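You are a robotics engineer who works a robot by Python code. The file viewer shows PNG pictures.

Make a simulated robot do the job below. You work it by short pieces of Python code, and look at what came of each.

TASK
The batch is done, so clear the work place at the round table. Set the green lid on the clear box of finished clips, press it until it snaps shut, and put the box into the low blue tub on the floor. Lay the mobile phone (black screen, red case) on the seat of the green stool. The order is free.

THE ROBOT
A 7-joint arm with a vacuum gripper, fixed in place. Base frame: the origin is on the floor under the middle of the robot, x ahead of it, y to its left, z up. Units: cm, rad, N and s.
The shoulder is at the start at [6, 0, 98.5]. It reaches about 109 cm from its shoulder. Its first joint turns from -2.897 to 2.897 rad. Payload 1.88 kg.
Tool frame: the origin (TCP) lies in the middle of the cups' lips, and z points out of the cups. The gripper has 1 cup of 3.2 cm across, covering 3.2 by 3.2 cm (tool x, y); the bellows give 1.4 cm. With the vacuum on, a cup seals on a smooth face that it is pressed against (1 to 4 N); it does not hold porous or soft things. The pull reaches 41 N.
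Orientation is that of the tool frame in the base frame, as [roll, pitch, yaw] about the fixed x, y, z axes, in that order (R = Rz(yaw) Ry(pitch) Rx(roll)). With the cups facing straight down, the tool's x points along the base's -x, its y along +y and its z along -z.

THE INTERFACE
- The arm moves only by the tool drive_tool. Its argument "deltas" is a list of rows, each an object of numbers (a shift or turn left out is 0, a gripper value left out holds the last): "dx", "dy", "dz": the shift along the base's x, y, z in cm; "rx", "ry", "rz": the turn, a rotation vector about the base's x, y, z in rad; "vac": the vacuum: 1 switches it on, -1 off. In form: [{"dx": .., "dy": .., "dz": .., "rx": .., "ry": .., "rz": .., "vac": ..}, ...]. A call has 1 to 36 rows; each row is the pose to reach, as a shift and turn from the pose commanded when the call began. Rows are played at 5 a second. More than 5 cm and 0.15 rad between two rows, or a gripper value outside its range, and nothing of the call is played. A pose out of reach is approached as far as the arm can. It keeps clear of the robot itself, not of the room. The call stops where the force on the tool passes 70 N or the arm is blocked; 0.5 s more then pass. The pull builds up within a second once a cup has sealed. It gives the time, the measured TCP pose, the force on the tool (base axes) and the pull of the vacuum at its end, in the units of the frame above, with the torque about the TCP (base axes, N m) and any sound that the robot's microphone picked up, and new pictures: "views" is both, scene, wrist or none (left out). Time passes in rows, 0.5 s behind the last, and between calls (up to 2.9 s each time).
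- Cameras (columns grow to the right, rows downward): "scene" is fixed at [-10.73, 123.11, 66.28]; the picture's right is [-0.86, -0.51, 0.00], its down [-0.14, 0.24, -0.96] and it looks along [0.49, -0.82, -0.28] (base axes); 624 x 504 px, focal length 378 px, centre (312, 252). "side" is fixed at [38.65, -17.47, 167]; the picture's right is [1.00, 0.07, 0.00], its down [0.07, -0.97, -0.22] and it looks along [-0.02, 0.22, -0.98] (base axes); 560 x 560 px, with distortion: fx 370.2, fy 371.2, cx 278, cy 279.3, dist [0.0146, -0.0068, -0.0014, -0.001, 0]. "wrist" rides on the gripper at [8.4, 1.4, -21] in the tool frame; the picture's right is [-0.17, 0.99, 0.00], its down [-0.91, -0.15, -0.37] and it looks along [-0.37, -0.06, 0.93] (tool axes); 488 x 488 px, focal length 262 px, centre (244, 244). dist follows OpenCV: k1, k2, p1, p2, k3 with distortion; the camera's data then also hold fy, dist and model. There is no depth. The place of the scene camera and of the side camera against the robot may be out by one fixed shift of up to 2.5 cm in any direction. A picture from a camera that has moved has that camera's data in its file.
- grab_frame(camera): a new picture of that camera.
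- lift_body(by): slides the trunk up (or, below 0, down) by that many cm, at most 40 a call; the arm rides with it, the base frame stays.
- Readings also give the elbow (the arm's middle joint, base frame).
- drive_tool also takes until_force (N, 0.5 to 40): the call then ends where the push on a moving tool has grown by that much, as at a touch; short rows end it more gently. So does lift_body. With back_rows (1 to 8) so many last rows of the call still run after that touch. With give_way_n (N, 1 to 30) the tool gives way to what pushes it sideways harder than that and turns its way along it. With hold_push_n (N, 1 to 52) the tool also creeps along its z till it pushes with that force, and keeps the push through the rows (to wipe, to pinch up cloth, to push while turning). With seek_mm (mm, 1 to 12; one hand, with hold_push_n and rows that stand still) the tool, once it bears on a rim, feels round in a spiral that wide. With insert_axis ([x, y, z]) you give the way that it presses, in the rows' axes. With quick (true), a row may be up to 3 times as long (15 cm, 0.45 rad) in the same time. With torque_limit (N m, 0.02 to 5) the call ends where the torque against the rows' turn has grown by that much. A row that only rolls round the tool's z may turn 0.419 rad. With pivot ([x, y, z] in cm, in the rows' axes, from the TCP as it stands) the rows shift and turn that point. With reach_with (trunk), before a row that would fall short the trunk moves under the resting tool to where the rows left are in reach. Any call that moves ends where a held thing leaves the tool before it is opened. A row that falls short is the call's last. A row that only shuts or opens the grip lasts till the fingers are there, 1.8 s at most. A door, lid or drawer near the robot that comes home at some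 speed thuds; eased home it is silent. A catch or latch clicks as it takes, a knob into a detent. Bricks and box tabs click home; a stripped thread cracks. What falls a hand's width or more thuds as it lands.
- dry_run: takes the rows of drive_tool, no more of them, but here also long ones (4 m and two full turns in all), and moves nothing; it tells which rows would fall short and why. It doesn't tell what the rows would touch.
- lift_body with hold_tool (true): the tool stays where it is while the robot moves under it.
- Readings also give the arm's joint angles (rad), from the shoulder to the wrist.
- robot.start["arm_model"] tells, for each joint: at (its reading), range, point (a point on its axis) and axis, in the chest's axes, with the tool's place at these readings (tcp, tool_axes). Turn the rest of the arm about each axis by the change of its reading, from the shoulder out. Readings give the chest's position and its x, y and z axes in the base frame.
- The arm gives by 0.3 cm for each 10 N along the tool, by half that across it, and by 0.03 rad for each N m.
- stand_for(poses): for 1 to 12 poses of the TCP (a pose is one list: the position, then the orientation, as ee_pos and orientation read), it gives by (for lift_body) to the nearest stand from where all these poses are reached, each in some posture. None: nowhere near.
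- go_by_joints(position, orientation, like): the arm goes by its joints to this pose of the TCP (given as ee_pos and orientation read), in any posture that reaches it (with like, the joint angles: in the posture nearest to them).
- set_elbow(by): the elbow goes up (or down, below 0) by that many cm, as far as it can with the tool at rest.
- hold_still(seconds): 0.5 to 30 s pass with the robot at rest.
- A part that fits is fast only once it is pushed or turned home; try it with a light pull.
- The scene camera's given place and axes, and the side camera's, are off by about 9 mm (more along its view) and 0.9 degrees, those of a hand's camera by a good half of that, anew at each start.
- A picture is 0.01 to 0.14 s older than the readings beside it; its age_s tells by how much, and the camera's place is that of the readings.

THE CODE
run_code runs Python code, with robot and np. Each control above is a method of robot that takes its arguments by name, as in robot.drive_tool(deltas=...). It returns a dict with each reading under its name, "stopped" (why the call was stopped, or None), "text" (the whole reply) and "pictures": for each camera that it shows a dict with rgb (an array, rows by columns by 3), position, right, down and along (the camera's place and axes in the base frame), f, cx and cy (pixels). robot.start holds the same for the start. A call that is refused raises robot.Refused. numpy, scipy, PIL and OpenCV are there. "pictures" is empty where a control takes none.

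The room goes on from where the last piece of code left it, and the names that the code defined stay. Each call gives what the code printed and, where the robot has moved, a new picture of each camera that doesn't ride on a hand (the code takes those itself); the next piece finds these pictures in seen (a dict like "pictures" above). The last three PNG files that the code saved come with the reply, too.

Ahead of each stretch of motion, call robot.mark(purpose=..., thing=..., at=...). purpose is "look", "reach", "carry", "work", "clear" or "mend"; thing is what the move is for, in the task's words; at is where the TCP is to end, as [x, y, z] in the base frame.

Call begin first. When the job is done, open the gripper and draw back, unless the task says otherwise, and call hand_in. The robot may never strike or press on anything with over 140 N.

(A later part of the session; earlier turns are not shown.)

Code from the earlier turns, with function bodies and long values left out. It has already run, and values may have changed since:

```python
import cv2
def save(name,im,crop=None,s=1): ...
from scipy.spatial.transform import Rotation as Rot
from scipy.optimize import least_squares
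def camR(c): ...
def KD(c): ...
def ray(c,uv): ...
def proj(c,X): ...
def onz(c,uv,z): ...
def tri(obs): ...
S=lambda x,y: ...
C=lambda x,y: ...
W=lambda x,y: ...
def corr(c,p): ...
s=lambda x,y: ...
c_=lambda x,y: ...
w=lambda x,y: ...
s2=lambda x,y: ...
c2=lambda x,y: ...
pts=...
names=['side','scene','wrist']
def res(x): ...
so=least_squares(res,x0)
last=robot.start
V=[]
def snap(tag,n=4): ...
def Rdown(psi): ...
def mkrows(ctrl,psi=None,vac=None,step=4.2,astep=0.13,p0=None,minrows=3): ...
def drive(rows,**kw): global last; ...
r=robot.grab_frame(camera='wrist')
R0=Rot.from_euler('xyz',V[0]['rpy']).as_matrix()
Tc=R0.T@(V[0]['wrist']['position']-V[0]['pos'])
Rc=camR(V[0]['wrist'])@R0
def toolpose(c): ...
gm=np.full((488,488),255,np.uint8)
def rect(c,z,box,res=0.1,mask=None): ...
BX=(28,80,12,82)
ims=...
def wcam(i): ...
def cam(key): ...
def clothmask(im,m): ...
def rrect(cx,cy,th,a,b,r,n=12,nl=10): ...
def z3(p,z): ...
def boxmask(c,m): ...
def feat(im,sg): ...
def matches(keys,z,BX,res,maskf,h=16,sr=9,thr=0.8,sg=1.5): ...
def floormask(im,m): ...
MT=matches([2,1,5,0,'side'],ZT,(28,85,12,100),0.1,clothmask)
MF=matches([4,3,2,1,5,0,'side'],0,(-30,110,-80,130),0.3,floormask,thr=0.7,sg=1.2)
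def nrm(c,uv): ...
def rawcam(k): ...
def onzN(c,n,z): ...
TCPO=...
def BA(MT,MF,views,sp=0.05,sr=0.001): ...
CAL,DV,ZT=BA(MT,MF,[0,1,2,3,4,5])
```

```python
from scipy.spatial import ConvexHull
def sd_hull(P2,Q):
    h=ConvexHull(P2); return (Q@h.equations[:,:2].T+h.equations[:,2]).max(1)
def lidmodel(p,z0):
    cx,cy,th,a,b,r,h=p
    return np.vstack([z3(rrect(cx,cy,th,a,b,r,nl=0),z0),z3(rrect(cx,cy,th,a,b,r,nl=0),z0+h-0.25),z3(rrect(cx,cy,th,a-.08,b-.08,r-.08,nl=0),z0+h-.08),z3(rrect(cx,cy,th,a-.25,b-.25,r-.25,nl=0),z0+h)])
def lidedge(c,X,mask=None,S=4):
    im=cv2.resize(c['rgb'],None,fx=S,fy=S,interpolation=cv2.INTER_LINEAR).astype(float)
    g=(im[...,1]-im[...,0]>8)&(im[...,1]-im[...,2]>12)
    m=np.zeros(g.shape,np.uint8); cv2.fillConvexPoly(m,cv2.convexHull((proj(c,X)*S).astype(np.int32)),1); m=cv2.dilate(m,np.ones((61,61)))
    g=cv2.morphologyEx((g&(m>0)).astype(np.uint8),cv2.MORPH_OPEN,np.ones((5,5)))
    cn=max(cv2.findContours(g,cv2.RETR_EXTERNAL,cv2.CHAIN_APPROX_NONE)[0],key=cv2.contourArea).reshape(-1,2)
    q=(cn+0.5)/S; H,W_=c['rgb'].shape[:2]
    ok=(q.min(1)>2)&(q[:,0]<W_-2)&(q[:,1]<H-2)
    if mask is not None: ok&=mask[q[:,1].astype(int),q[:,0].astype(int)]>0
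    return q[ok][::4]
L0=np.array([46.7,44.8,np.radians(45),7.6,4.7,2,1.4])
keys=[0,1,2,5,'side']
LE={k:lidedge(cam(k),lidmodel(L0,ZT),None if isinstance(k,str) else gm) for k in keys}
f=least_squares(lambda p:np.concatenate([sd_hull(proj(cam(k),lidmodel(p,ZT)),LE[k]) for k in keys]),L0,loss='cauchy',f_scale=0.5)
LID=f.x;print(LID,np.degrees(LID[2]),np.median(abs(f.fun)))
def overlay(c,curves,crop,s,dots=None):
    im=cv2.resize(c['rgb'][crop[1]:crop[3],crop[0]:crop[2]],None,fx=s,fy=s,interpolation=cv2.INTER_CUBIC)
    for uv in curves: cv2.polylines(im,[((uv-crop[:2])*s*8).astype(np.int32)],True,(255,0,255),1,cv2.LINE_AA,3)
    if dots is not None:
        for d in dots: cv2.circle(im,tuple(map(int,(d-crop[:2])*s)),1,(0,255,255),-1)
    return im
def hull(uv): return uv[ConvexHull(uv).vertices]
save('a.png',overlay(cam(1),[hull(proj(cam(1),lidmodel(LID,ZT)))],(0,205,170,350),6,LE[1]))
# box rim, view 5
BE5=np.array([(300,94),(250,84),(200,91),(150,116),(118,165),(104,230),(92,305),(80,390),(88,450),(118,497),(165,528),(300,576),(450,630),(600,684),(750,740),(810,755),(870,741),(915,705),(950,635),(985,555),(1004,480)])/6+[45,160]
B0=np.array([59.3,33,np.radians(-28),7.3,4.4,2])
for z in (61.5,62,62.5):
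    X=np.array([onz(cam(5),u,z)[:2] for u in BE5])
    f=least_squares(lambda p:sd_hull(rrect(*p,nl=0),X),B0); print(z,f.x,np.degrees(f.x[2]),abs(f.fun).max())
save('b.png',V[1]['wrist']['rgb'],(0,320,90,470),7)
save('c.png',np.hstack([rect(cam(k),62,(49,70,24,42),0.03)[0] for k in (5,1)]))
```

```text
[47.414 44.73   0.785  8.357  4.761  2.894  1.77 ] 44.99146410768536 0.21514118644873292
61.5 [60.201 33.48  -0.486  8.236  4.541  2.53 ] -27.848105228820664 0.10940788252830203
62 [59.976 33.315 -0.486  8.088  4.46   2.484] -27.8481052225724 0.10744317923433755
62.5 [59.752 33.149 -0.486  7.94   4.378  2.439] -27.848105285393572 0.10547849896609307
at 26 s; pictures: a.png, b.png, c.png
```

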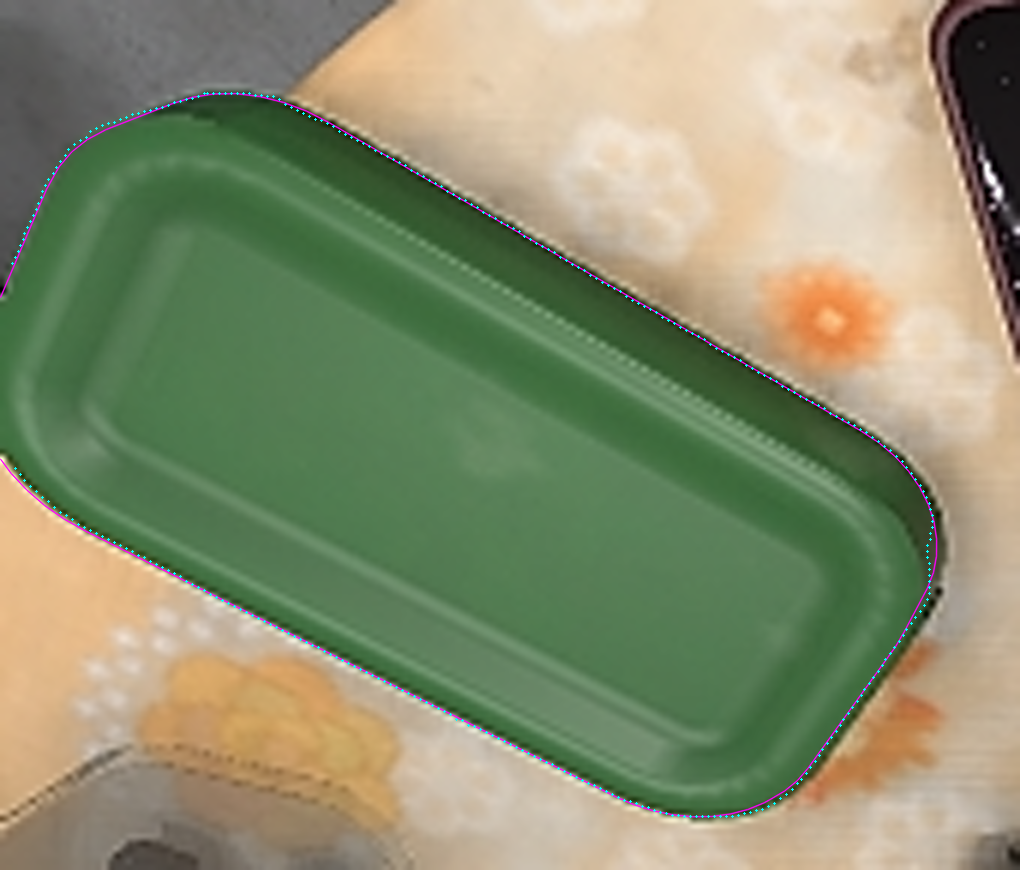

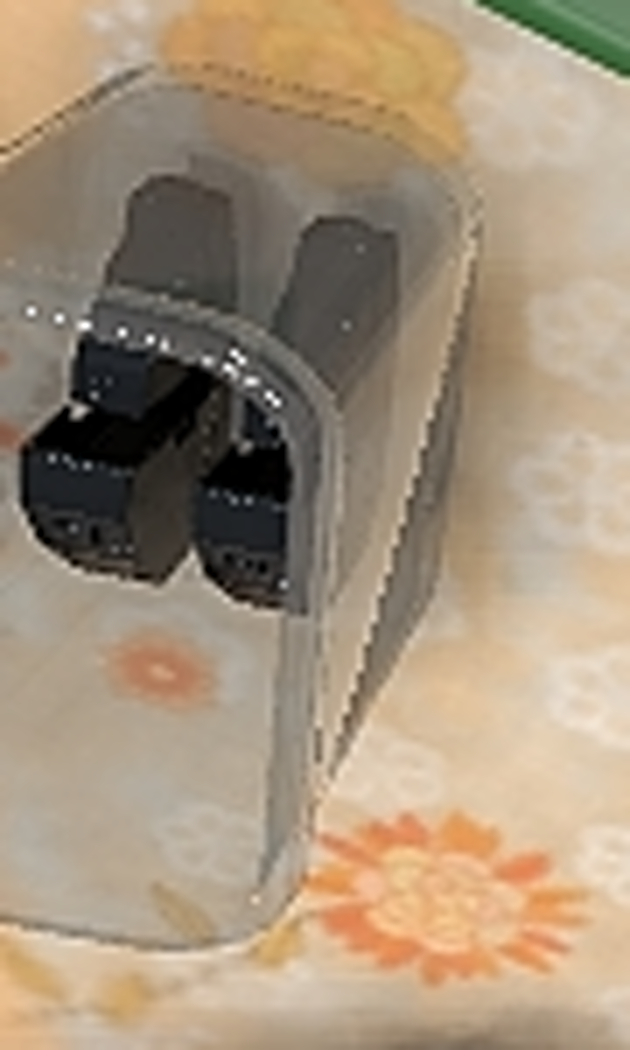

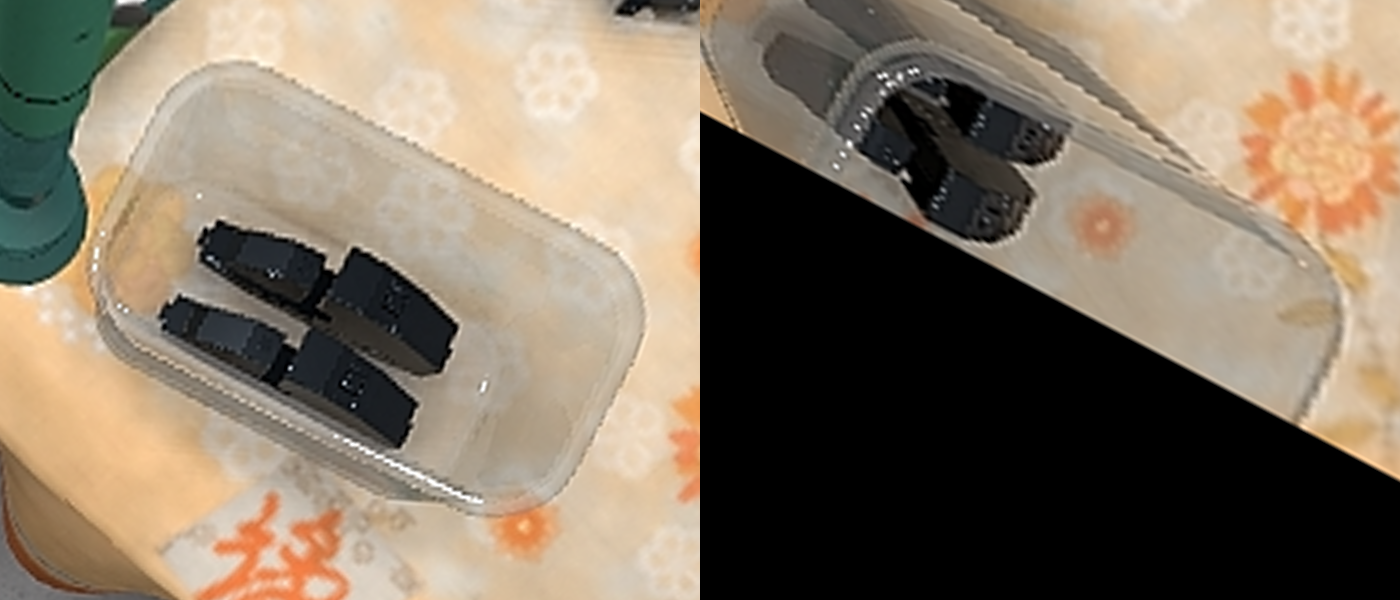

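```python
BE1=np.array([(5,922),(60,934),(120,946),(180,952),(240,942),(280,918),(305,880),(316,830)])/7+[0,320]
def rim(p,t=0.2): return np.vstack([z3(rrect(*p[:6],nl=0),p[6]),z3(rrect(*p[:6],nl=0),p[6]-t)])
f=least_squares(lambda p:np.r_[sd_hull(proj(cam(5),rim(p)),BE5),sd_hull(proj(cam(1),rim(p)),BE1)],np.r_[B0,62.4]);BOX=f.x
print(BOX,np.degrees(BOX[2]),abs(f.fun).max())
def sync():
    global last
    p,R=toolpose(robot.grab_frame(camera='wrist')['pictures']['wrist'])
    last=dict(last); last['ee_pos']=p; last['orientation']=Rot.from_matrix(R).as_euler('xyz'); print('settled',p,last['orientation'].round(4).tolist()); return p,R
sync()
robot.mark(purpose='reach',thing='green lid',at=[47.4,44.75,57.3])
drive(mkrows([[47.5,44,65],[47.42,44.75,60]],psi=np.radians(104)))
sync()
v=snap('over lid')
save('a.png',v['wrist']['rgb'],None,2)
```

```text
[60.041 33.364 -0.479  8.14   4.511  2.621 61.886] -27.4590601950624 1.2477180003170645
settled [49.082 32.871 68.251] [3.1394, 0.003, -1.4901]
t: 27.5
ee_pos: [47.6, 45.06, 59.51]
orientation: [-3.137, 0.002, -1.324]
contact_force: [-0.1, 0.4, 0.1]
torque: [0.01, -0.01, -0.04]
pull: 0.0
joint angles: [-0.826, 0.714, 0.501, 1.213, -0.216, 0.826, -1.208]
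elbow: [28.44, 24.36, 116.87]
joints allow a turn about the tool's z of: [4.189, -1.745]
trunk travel left (down, up): [-42.8, 16.2]
chest position: [0.16, 0.1, 98.45]
chest axes: [[1.0, 0.0, -0.0005], [0.0, 1.0, -0.0013], [0.0005, 0.0013, 1.0]]
settled [47.447 44.944 59.658] [-3.1379, 0.0016, -1.3211]
at 27 s; pictures: scene, side, a.png
```

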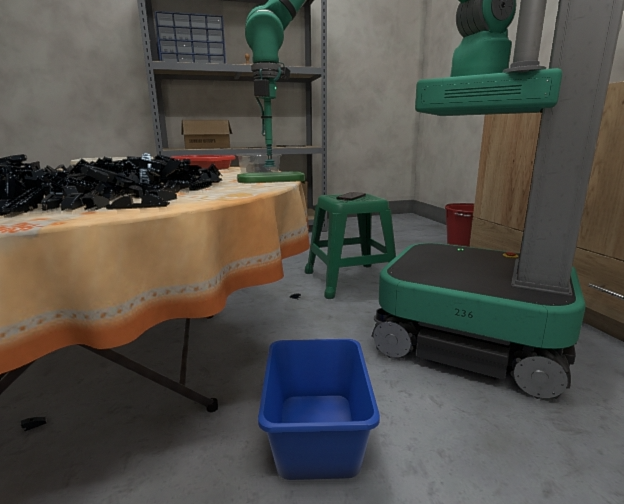

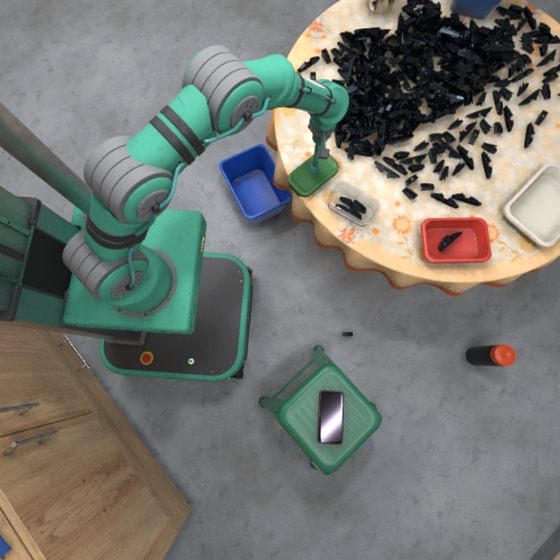

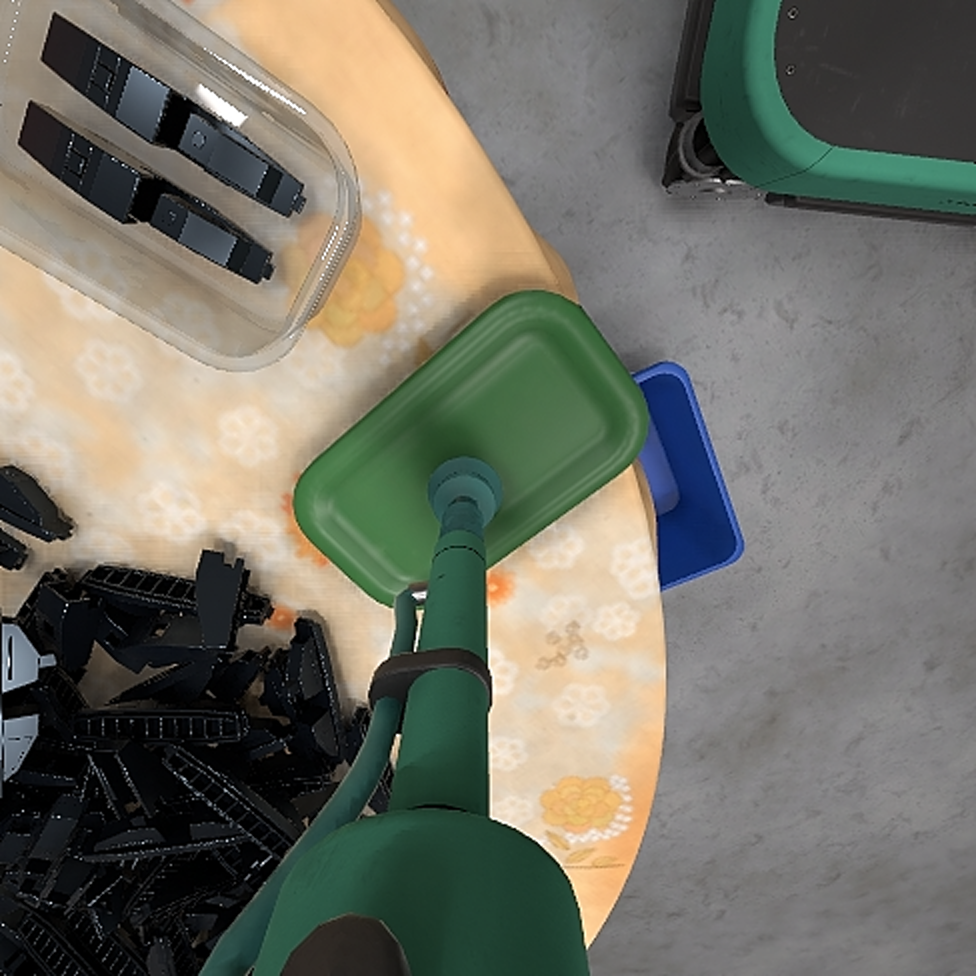

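```python
MT=matches([6,2,1,5,0,'side'],ZT,(28,85,12,100),0.1,clothmask)
MF=matches([4,3,6,2,1,5,0,'side'],0,(-30,110,-80,130),0.3,floormask,thr=0.7,sg=1.2)
CAL,DV,ZT=BA(MT,MF,[0,1,2,3,4,5,6],sp=0.07)
from scipy.ndimage import map_coordinates, gaussian_filter1d
def snapedge(c,uvh,mask=None,w=2.0,sp=2.0,fn=lambda im:im[...,0].astype(float),sign=1,minG=8):
    g=fn(c['rgb']); H,W_=g.shape
    cl=np.vstack([uvh,uvh[:1]]); L=np.r_[0,np.cumsum(np.linalg.norm(np.diff(cl,axis=0),axis=1))]
    t=np.arange(0,L[-1],sp); q=np.c_[np.interp(t,L,cl[:,0]),np.interp(t,L,cl[:,1])]
    tg=np.roll(q,-1,0)-np.roll(q,1,0); tg/=np.linalg.norm(tg,axis=1)[:,None]; n=np.c_[tg[:,1],-tg[:,0]]
    if ((q-q.mean(0))*n).sum()<0:n=-n
    out=[]; ss=np.arange(-w-1,w+1.01,0.1)
    for a,b,tt in zip(q,n,tg):
        if not(4<a[0]<W_-4 and 4<a[1]<H-4): continue
        if mask is not None and mask[int(a[1]),int(a[0])]==0: continue
        pr=np.mean([map_coordinates(g,(a+k*tt-0.5+ss[:,None]*b)[:,::-1].T,order=1) for k in (-1,0,1)],0)
        d=sign*gaussian_filter1d(pr,4,order=1)*10; d[:10]=0;d[-10:]=0
        i=d.argmax()
        if d[i]>minG and 10<i<len(ss)-11: out.append(a+ss[i]*b)
    return np.array(out)
keys=[0,1,2,5,6,'side']
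for it in range(2):
    LE={k:snapedge(cam(k),hull(proj(cam(k),lidmodel(LID,ZT))),None if isinstance(k,str) else gm,minG=20) for k in keys}
    f=least_squares(lambda p:np.concatenate([sd_hull(proj(cam(k),lidmodel(p,ZT)),LE[k]) for k in keys]),LID,loss='cauchy',f_scale=0.3)
    LID=f.x;print(LID,np.degrees(LID[2]),np.median(abs(f.fun)))
save('a.png',overlay(cam(6),[hull(proj(cam(6),lidmodel(LID,ZT)))],(140,135,335,315),5,LE[6]))
save('b.png',overlay(cam(6),[],(0,0,200,200),6))
save('c.png',np.hstack([rect(cam(k),62,(49,70,24,42),0.03)[0] for k in (5,6)]))
```

```text
(6, 2, 8) (6, 1, 9) (6, 5, 15) (6, 0, 11) (6, 'side', 13) (2, 1, 16) (2, 5, 6) (2, 0, 12) (2, 'side', 8) (1, 5, 12) (1, 0, 15) (1, 'side', 16) (5, 0, 14) (5, 'side', 24) (0, 'side', 17) 
(4, 3, 17) (4, 6, 2) (4, 1, 1) (4, 5, 6) (4, 0, 7) (4, 'side', 14) (3, 6, 3) (3, 2, 1) (3, 1, 3) (3, 5, 13) (3, 0, 14) (3, 'side', 35) (6, 2, 4) (6, 1, 5) (6, 5, 40) (6, 0, 38) (6, 'side', 32) (2, 1, 8) (2, 5, 3) (2, 0, 7) (2, 'side', 4) (1, 5, 5) (1, 0, 12) (1, 'side', 8) (5, 0, 39) (5, 'side', 39) (0, 'side', 40) 
('t', 6, 2, 0.17) ('t', 6, 1, 0.12) ('t', 6, 5, 0.06) ('t', 6, 0, 0.04) ('t', 6, 'side', 0.05) ('t', 2, 1, 0.06) ('t', 2, 5, 0.13) ('t', 2, 0, 0.07) ('t', 2, 'side', 0.07) ('t', 1, 5, 0.1) ('t', 1, 0, 0.06) ('t', 1, 'side', 0.06) ('t', 5, 0, 0.06) ('t', 5, 'side', 0.07) ('t', 0, 'side', 0.1) ('f', 4, 3, 0.07) ('f', 4, 6, 0.24) ('f', 4, 1, 0.08) ('f', 4, 5, 0.29) ('f', 4, 0, 0.09) ('f', 4, 'side', 0.09) ('f', 3, 6, 0.16) ('f', 3, 2, 0.08) ('f', 3, 1, 0.12) ('f', 3, 5, 0.27) ('f', 3, 0, 0.1) ('f', 3, 'side', 0.08) ('f', 6, 2, 0.28) ('f', 6, 1, 0.2) ('f', 6, 5, 0.04) ('f', 6, 0, 0.05) ('f', 6, 'side', 0.03) ('f', 2, 1, 0.06) ('f', 2, 5, 0.34) ('f', 2, 0, 0.08) ('f', 2, 'side', 0.04) ('f', 1, 5, 0.2) ('f', 1, 0, 0.1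) ('f', 1, 'side', 0.06) ('f', 5, 0, 0.06) ('f', 5, 'side', 0.07) ('f', 0, 'side', 0.05) 
cup [array([ 0.239, -0.941]), [np.float64(1.8757040244490586)]]
side 0 [ 0.131 -0.371]
scene 0 [0.269 0.045]
scene 1 [0.232 0.476]
side 1 [-0.548  0.106]
scene 2 [-0.965 -1.393]
scene 3 [ 0.253 -0.586]
scene 5 [0.108 1.09 ]
127.14842937444952 {'side': array([ 1.15 , -0.775, -0.26 , -0.005, -0.006,  0.   ]), 'scene': array([-1.058,  0.071, -1.452,  0.009, -0.014, -0.015]), 'wrist': array([ 0.708, -0.139, -0.2  , -0.001, -0.013,  0.01 ])} 55.99131776674748
[[-0.027 -0.014 -0.068 -0.    -0.    -0.   ]
 [-0.009  0.095 -0.038  0.001  0.    -0.001]
 [-0.077 -0.018  0.136  0.     0.     0.   ]
 [-0.    -0.02   0.037 -0.001  0.     0.001]
 [ 0.037  0.03  -0.108 -0.    -0.001 -0.   ]
 [ 0.031  0.052  0.016  0.001  0.     0.   ]
 [ 0.015  0.05  -0.004 -0.     0.    -0.   ]]
sd [0.092 0.072 0.125 0.    0.001 0.001 0.275 0.282 0.299 0.003 0.003 0.003 0.025 0.024 0.066 0.    0.001 0.001 0.047]
[47.496 44.764  0.786  8.498  4.863  3.027  1.663] 45.06087148699713 0.08298806711906082
[47.5   44.765  0.786  8.5    4.863  3.012  1.663] 45.03258317384949 0.09325447706048351
at 27 s; pictures: a.png, b.png, c.png
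```

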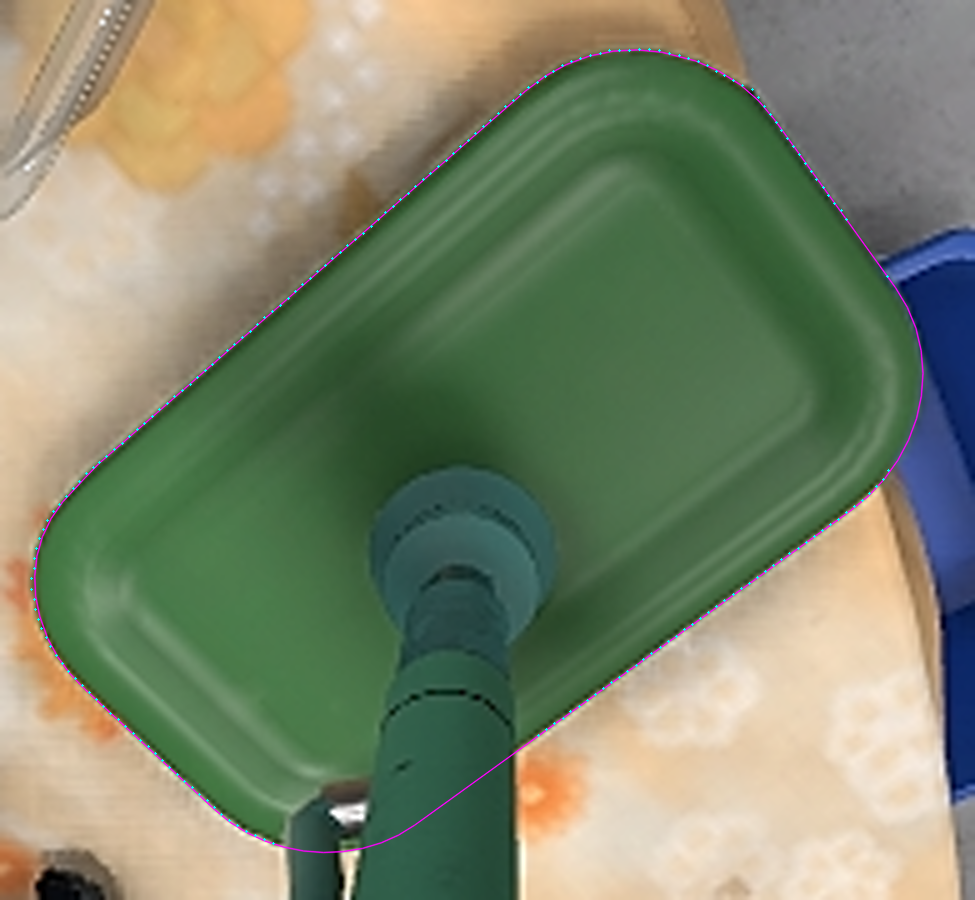

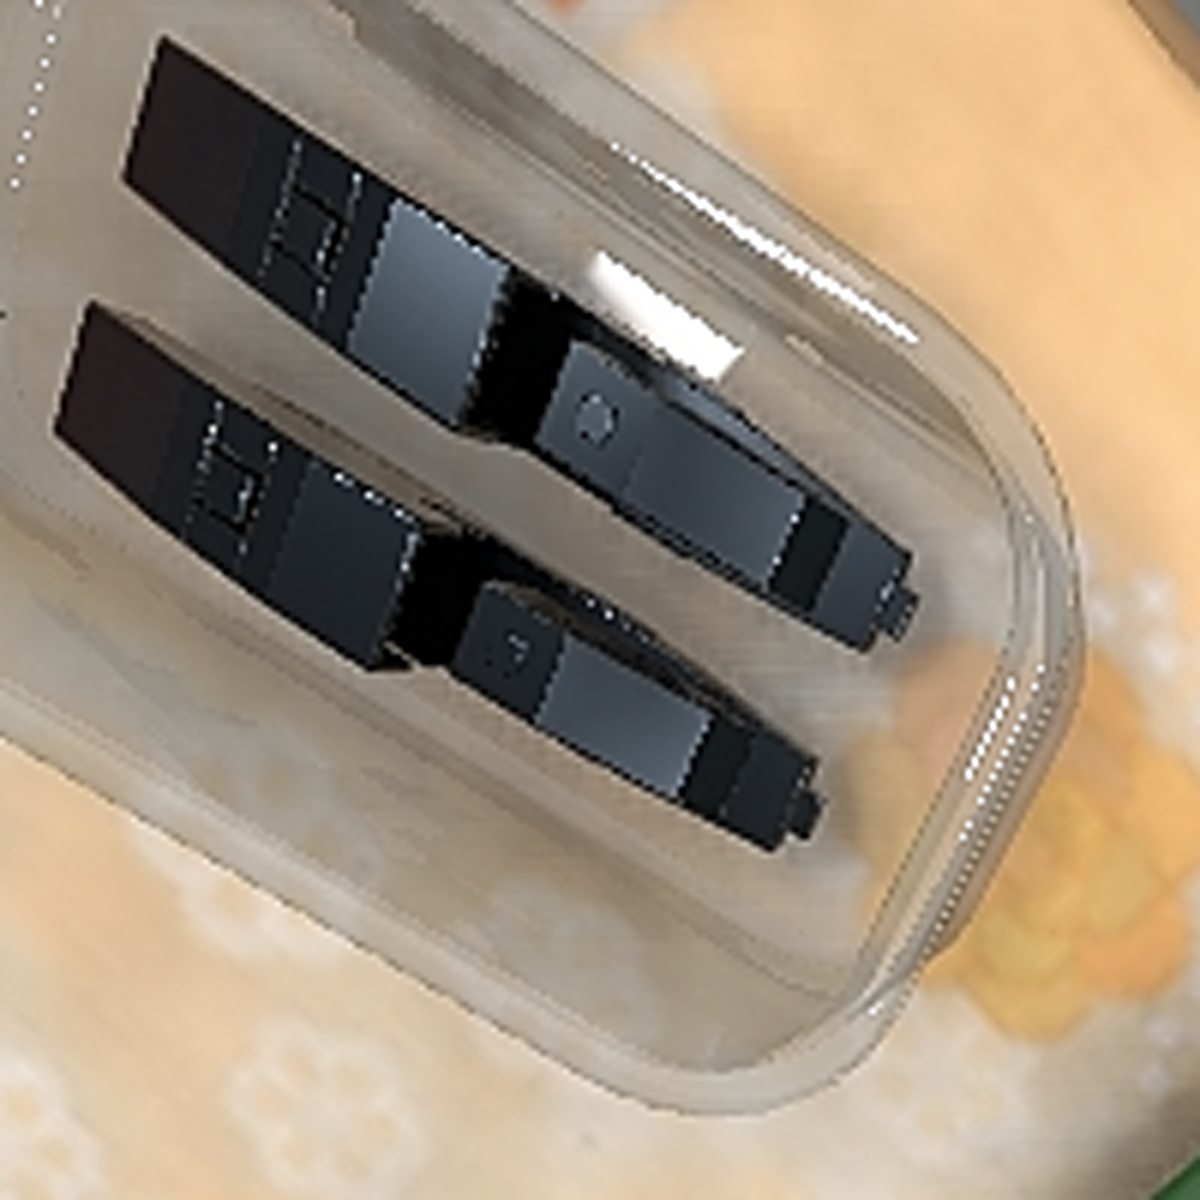

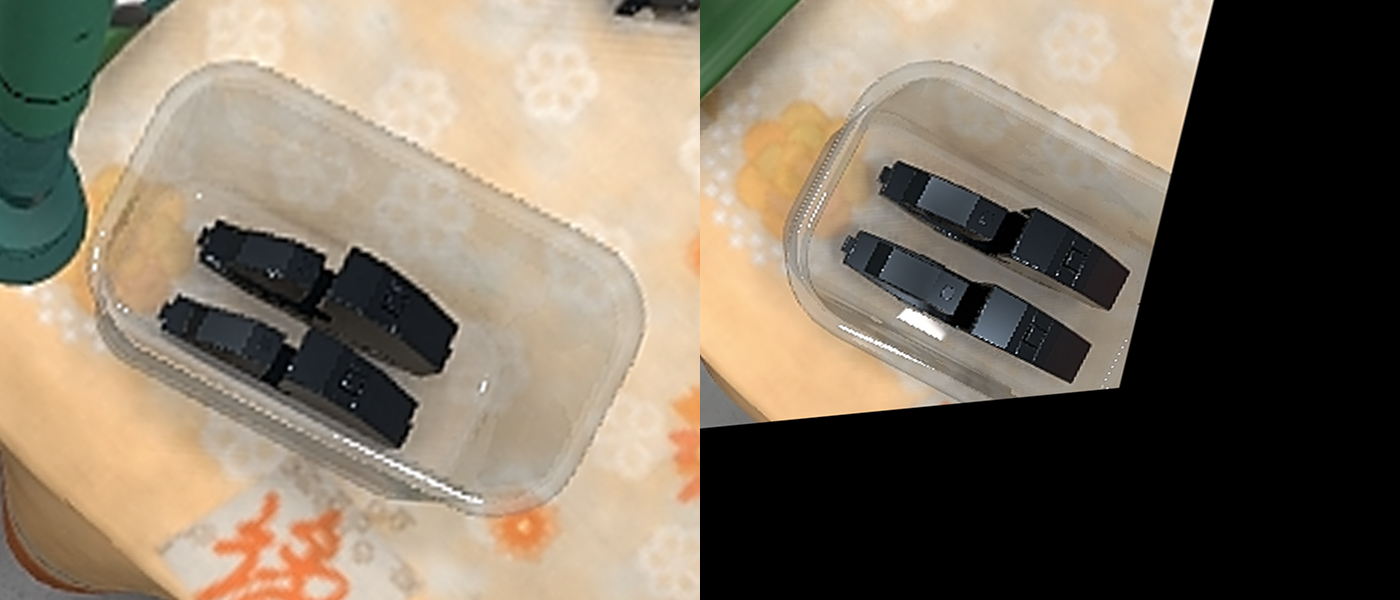

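```python
BE6=np.array([(5,736),(200,856),(400,978),(600,1088),(660,1108),(730,1115),(800,1100),(855,1065),(895,1015),(1083,600),(1068,520),(1030,430),(975,358),(900,295),(800,222),(700,150),(600,78),(520,20)])/6
BE={5:BE5,6:BE6,1:BE1[:6]}
def rim(p): return np.vstack([z3(rrect(*p[:6],nl=0),p[6]),z3(rrect(*p[:6],nl=0),p[6]-abs(p[7]))])
f=least_squares(lambda p:np.r_[np.concatenate([sd_hull(proj(cam(k),rim(p)),BE[k]) for k in BE]),(p[7]-0.2)/0.5],np.r_[BOX[:7],0.2],loss='cauchy',f_scale=0.5);BOX=f.x
print(BOX,np.degrees(BOX[2]),np.median(abs(f.fun)),abs(f.fun).max())
for it in range(2):
    BEa={k:snapedge(cam(k),hull(proj(cam(k),rim(BOX))),None if isinstance(k,str) else gm,w=1.5,minG=15) for k in (5,6,1)}
    f=least_squares(lambda p:np.r_[np.concatenate([sd_hull(proj(cam(k),rim(p)),BEa[k]) for k in BEa]),(p[7]-0.2)/0.5],BOX,loss='cauchy',f_scale=0.3);BOX=f.x
    print(BOX,np.degrees(BOX[2]),np.median(abs(f.fun)))
save('b.png',overlay(cam(5),[hull(proj(cam(5),rim(BOX)))],(45,160,225,300),6,BEa[5]))
save('c.png',overlay(cam('side'),[hull(proj(cam('side'),rim(BOX))),hull(proj(cam('side'),lidmodel(LID,ZT)))],(280,140,390,240),8))
p,R=sync()
dxy=LID[:2]-p[:2]
robot.mark(purpose='reach',thing='green lid',at=[47.5,44.77,57.0])
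zs=[-0.8,-1.5]+list(np.arange(-1.8,-3.9,-0.25))
drive([dict(dz=float(z),dx=float(dxy[0]),dy=float(dxy[1]),vac=1) for z in zs],until_force=4)
sync()
v=snap('on lid')
save('a.png',v['wrist']['rgb'],None,2)
```

```text
[60.025 33.373 -0.487  8.099  4.46   2.549 61.963  0.421] -27.89018198661602 0.16105538343676074 1.416182025410592
[60.    33.367 -0.484  8.133  4.512  2.655 61.978  0.487] -27.709504166347507 0.10705985625040171
[60.    33.364 -0.484  8.135  4.52   2.673 61.973  0.489] -27.70875633465508 0.10672172633874766
settled [47.447 44.944 59.658] [-3.1379, 0.0016, -1.3211]
t: 29.9
ee_pos: [47.53, 44.67, 57.32]
orientation: [-3.137, 0.0, -1.322]
contact_force: [1.4, -1.0, 0.6]
torque: [-0.03, 0.04, 0.02]
pull: 40.5
joint angles: [-0.822, 0.754, 0.513, 1.192, -0.206, 0.791, -1.203]
elbow: [28.91, 24.67, 115.3]
joints allow a turn about the tool's z of: [4.189, -1.745]
trunk travel left (down, up): [-42.8, 16.2]
chest position: [-0.04, 0.07, 98.36]
chest axes: [[1.0, 0.0, 0.0005], [0.0, 1.0, -0.0003], [-0.0005, 0.0003, 1.0]]
stopped in row 9: the force on the tool changed by as much as was asked; the commanded pose now lies on the row's line, as far along as the tool got
settled [47.421 44.71  57.207] [-3.1383, 0.0015, -1.32]
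at 30 s; pictures: scene, side, b.png, c.png, a.png
```

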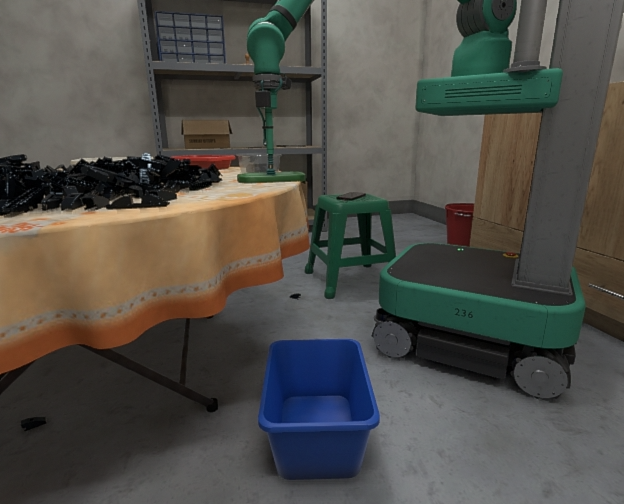

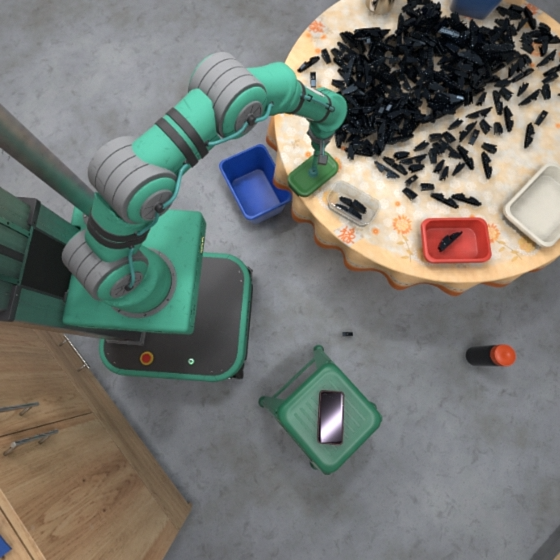

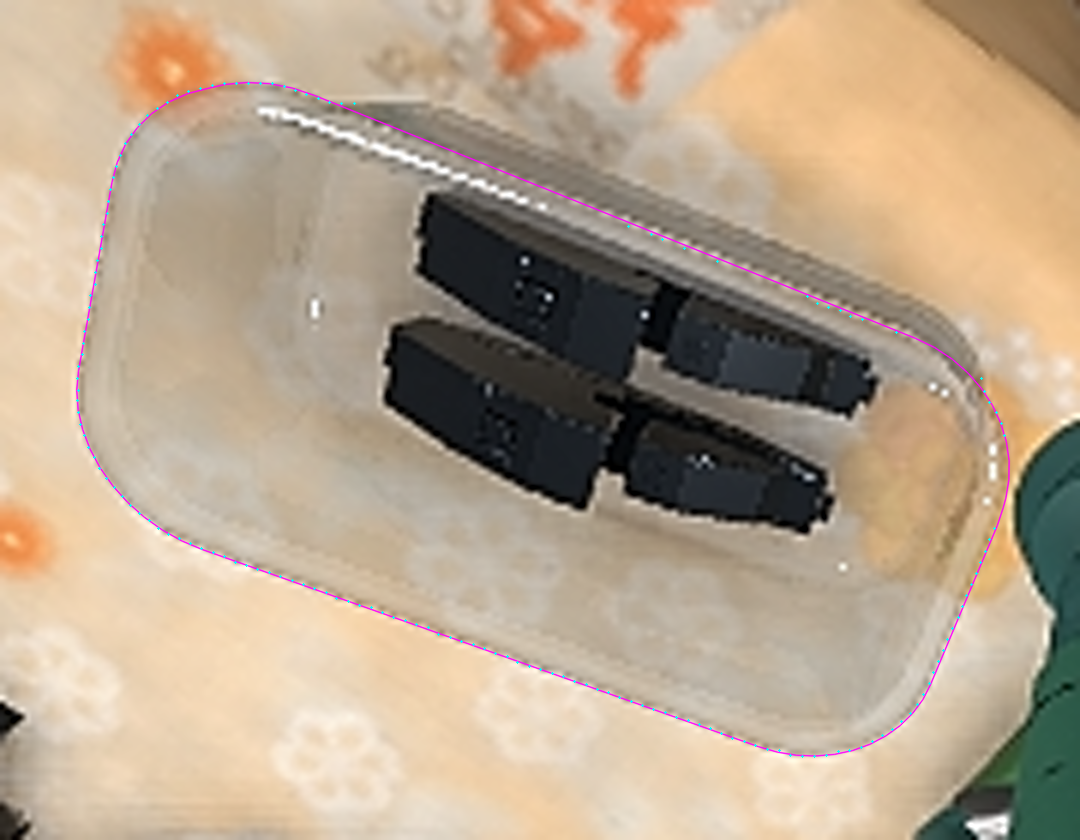

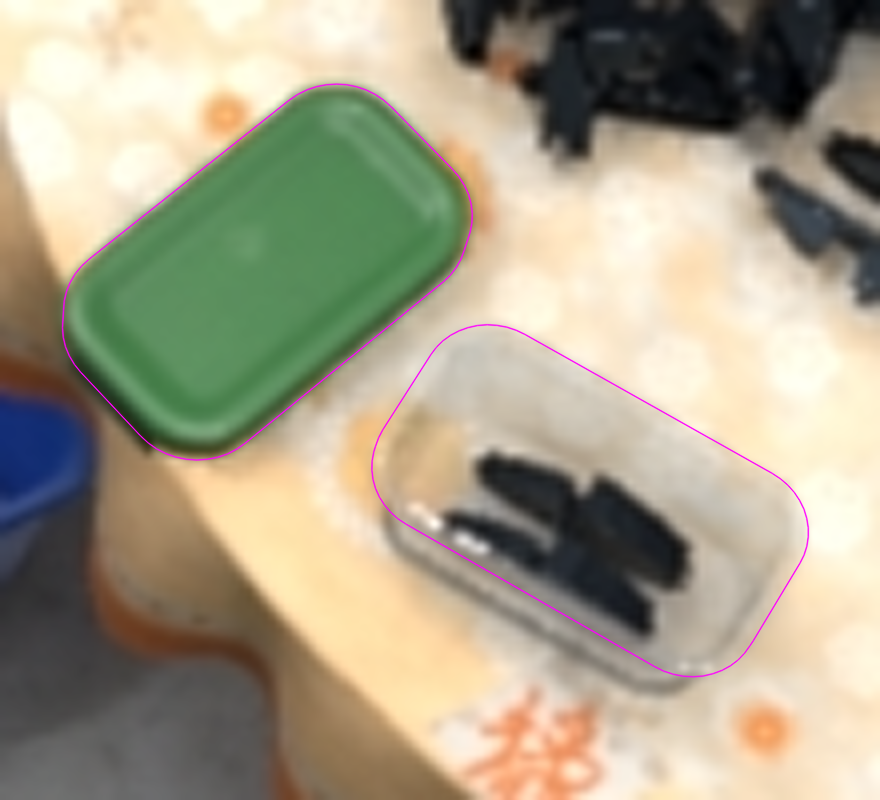

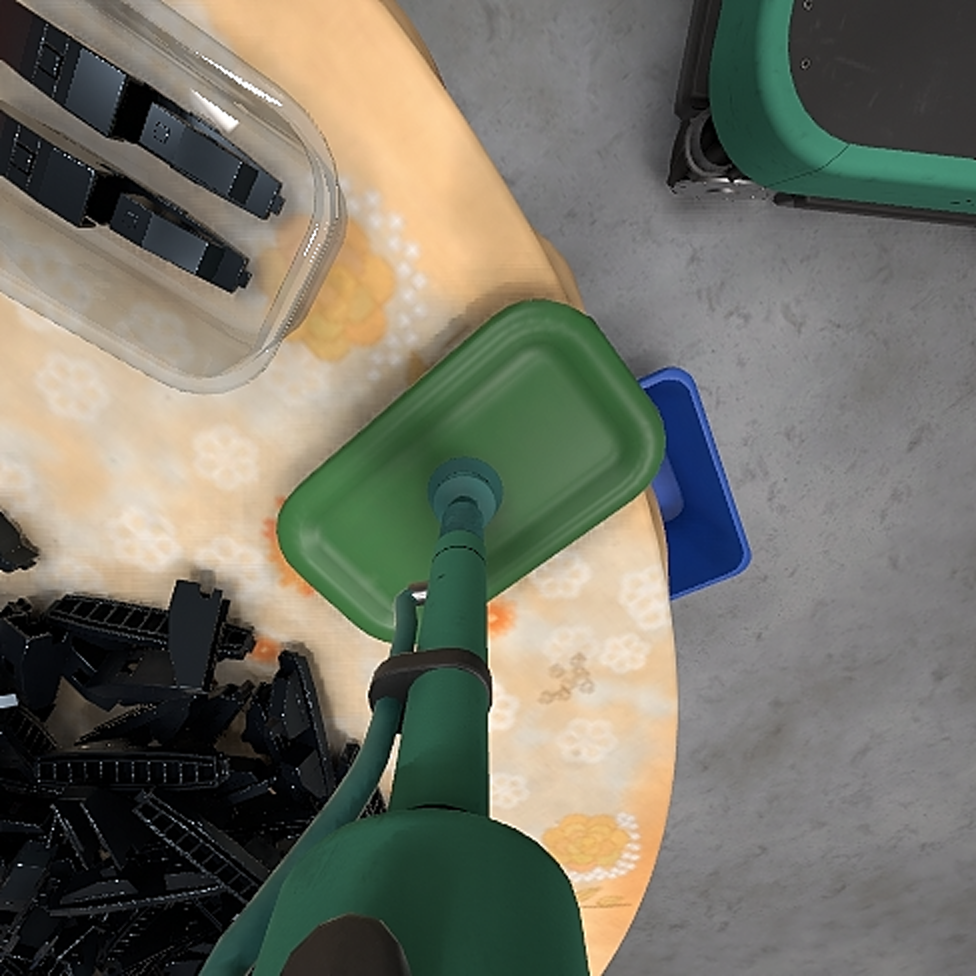

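```python
def fitlid(c,init):
    x=np.array(init,float)
    for wv in (3,2,1.5):
        m=lambda x:lidmodel(np.r_[x[:3],LID[3:]],x[3])
        E=snapedge(c,hull(proj(c,m(x))),gm,w=wv,minG=15)
        f=least_squares(lambda x:sd_hull(proj(c,m(x)),E),x,loss='cauchy',f_scale=0.3);x=f.x
    return x,np.median(abs(f.fun)),len(E)
p,R=sync()
x,e,n=fitlid(cam(7),np.r_[LID[:3],ZT]);print(x,np.degrees(x[2]),e,n)
off=R.T@(np.r_[x[:2],x[3]]-p); print('lid bottom centre in tool',off)
psi0=last['orientation'][2]+np.pi; psi1=psi0+BOX[2]-x[2]; print(np.degrees([psi0,psi1]))
tgt=np.r_[BOX[:2],BOX[6]+1.3]-Rdown(psi1).apply(off); print(tgt)
rv=(Rdown(psi1)*Rot.from_matrix(R).inv()).as_rotvec(); D=tgt-p
wv=np.array([.3,.7,1,1,1,1,1,1,1,1,.8,.5,.25,.08]); fr=np.r_[0,0,0,np.cumsum(wv)/wv.sum()]
dz=[0.8,3,5.8,7.8,8.8,9.2,9.3,9.3,9.2,9.0,8.8,8.5,8.2,7.9]+[D[2]+.3,D[2]+.1,D[2]]
rows=[dict(zip(['dx','dy','dz','rx','ry','rz'],map(float,np.r_[D[:2]*t,z,rv*t]))) for t,z in zip(fr,dz)]
d=robot.dry_run(deltas=rows);print(d['text'])
if 'every row' in d['text']:
    robot.mark(purpose='carry',thing='green lid',at=[float(tgt[0]),float(tgt[1]),62.6])
    drive(rows); p,R=sync()
    v=snap('over box')
    x,e,n=fitlid(cam(8),np.r_[(p+R@off)[:2],BOX[2],(p+R@off)[2]]);print(x,np.degrees(x[2]),e,n,R.T@(np.r_[x[:2],x[3]]-p))
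    save('a.png',v['wrist']['rgb'],None,2)
    save('b.png',v['scene']['rgb'],(210,120,310,190),10)
```

```text
settled [47.421 44.71  57.207] [-3.1383, 0.0015, -1.32]
[47.419 44.796  0.787 55.876] 45.06709696969806 0.09933187053213999 213
lid bottom centre in tool [-0.082 -0.015  1.331]
[104.369  31.593]
[59.923 33.334 64.605]
every row is in reach
t: 34.4
ee_pos: [59.93, 33.36, 64.66]
orientation: [-3.136, 0.0, -2.596]
contact_force: [-0.9, -1.4, 1.2]
torque: [0.04, -0.02, 0.03]
pull: 40.9
joint angles: [-0.555, 0.695, 0.468, 1.141, -0.265, 0.979, -0.248]
elbow: [33.74, 17.05, 117.85]
joints allow a turn about the tool's z of: [3.142, -2.618]
trunk travel left (down, up): [-42.8, 16.2]
chest position: [-0.04, 0.08, 98.36]
chest axes: [[1.0, 0.0, 0.0005], [0.0, 1.0, -0.0004], [-0.0005, 0.0004, 1.0]]
settled [59.965 33.422 64.665] [-3.136, -0.0003, -2.5944]
[60.043 33.418 -0.487 63.349] -27.931452514755385 0.10332643955734966 242 [-0.064 -0.037  1.316]
at 34 s; pictures: scene, side, a.png, b.png
```

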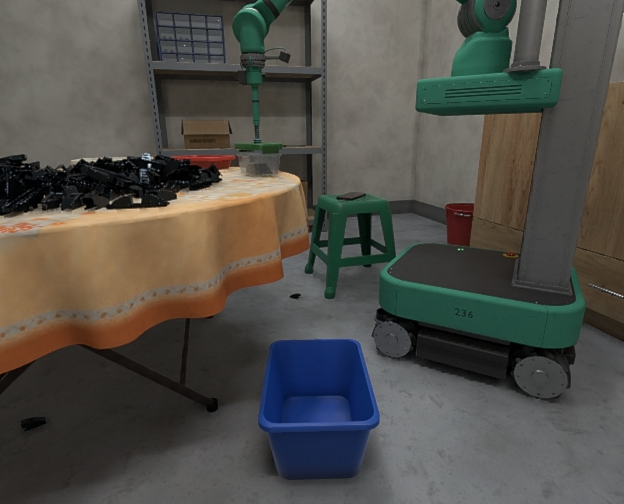

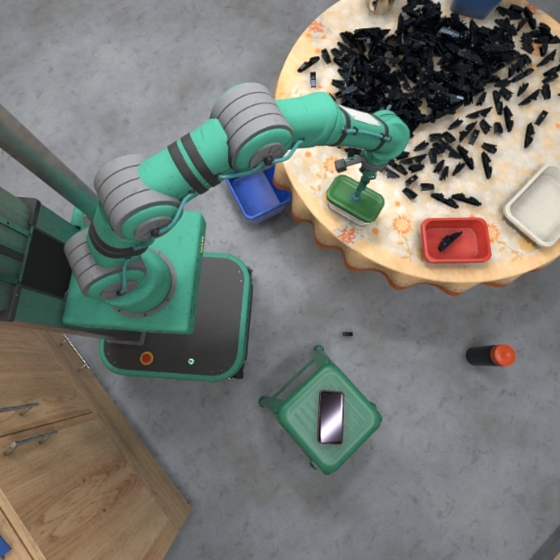

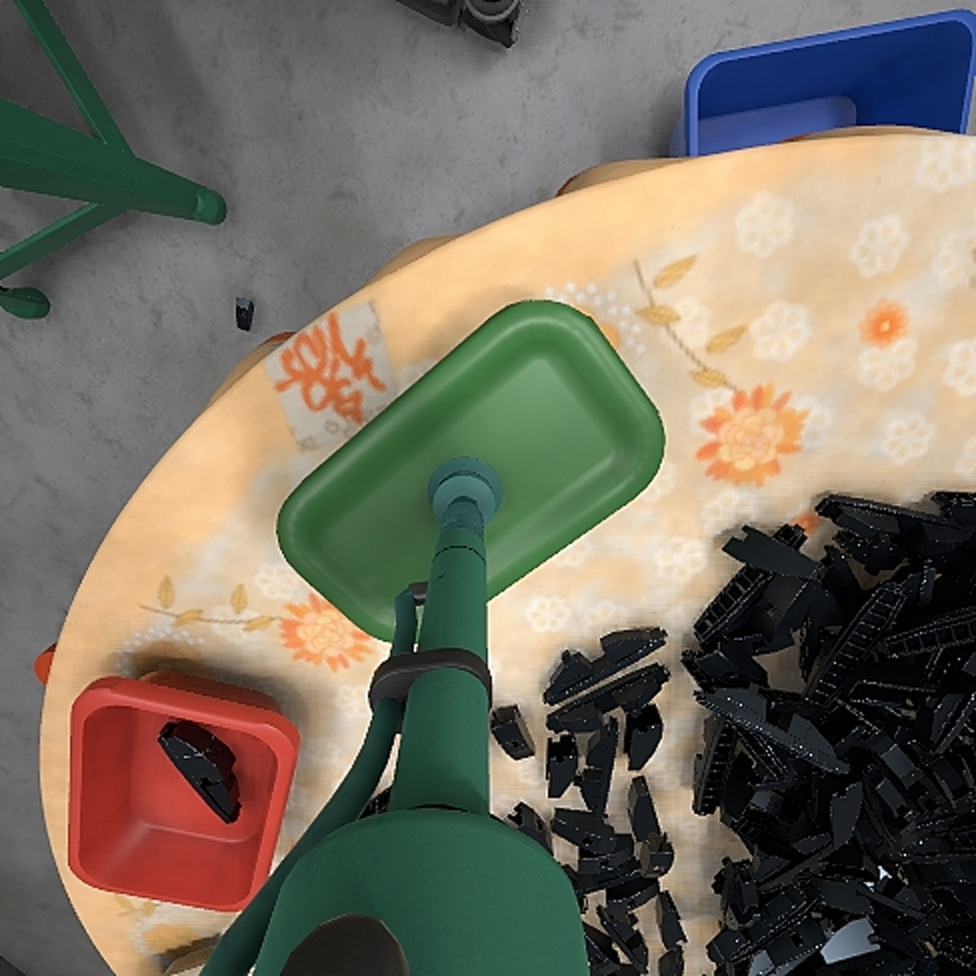

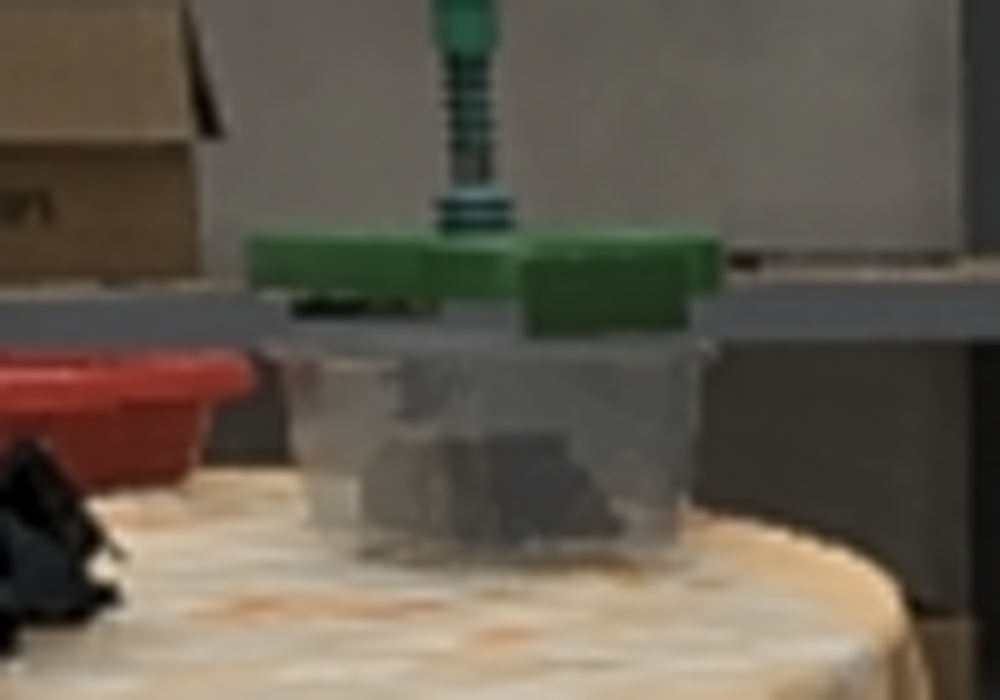

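```python
import io,contextlib
with contextlib.redirect_stdout(io.StringIO()):
    MT=matches([8,7,6,2,1,5,0,'side'],ZT,(28,85,12,100),0.1,clothmask)
    MF=matches([4,3,8,6,2,1,5,0,'side'],0,(-30,110,-80,130),0.3,floormask,thr=0.7,sg=1.2)
    CAL,DV,ZT=BA(MT,MF,list(range(9)),sp=0.07)
print(CAL['wrist'],DV[8],ZT)
f=least_squares(lambda p:np.r_[np.concatenate([sd_hull(proj(cam(k),rim(p)),BEa[k]) for k in BEa]),(p[7]-0.2)/0.5],BOX,loss='cauchy',f_scale=0.3);BOX=f.x
x,e,n=fitlid(cam(8),x);print(BOX,x)
err=BOX[:3]-x[:3];print('err',err)
if np.hypot(*err[:2])<0.3:
    robot.mark(purpose='carry',thing='green lid',at=[59.93,33.35,62.7])
    zs=[-0.3,-0.7,-1.0]+list(np.arange(-1.2,-3.0,-0.2))
    drive([dict(dz=float(z),dx=float(err[0]),dy=float(err[1]),rz=float(err[2])) for z in zs],until_force=6)
    p,R=sync()
    v=snap('lid set')
    save('a.png',v['wrist']['rgb'],None,2)
    save('b.png',v['scene']['rgb'],(210,120,310,190),10)
```

```text
[ 0.709 -0.138 -0.224 -0.001 -0.013  0.01 ] [ 0.004  0.006 -0.012 -0.    -0.001  0.001] 55.991292459533675
[60.004 33.369 -0.484  8.138  4.52   2.673 61.97   0.485] [60.024 33.438 -0.487 63.381]
err [-0.02  -0.069  0.002]
t: 36.5
ee_pos: [60.02, 33.25, 63.26]
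orientation: [3.141, 0.008, -2.594]
contact_force: [0.5, -0.2, -0.8]
torque: [0.01, 0.02, 0.01]
pull: 40.8
joint angles: [-0.55, 0.707, 0.482, 1.141, -0.248, 0.939, -0.248]
elbow: [34.21, 17.11, 117.32]
joints allow a turn about the tool's z of: [3.142, -2.618]
trunk travel left (down, up): [-42.8, 16.2]
chest position: [-0.04, 0.07, 98.35]
chest axes: [[1.0, 0.0, 0.0005], [0.0, 1.0, -0.0004], [-0.0005, 0.0004, 1.0]]
stopped in row 8: the force on the tool changed by as much as was asked; the commanded pose now lies on the row's line, as far along as the tool got
settled [59.858 33.314 63.327] [3.1411, 0.0082, -2.5906]
at 37 s; pictures: scene, side, a.png, b.png
```

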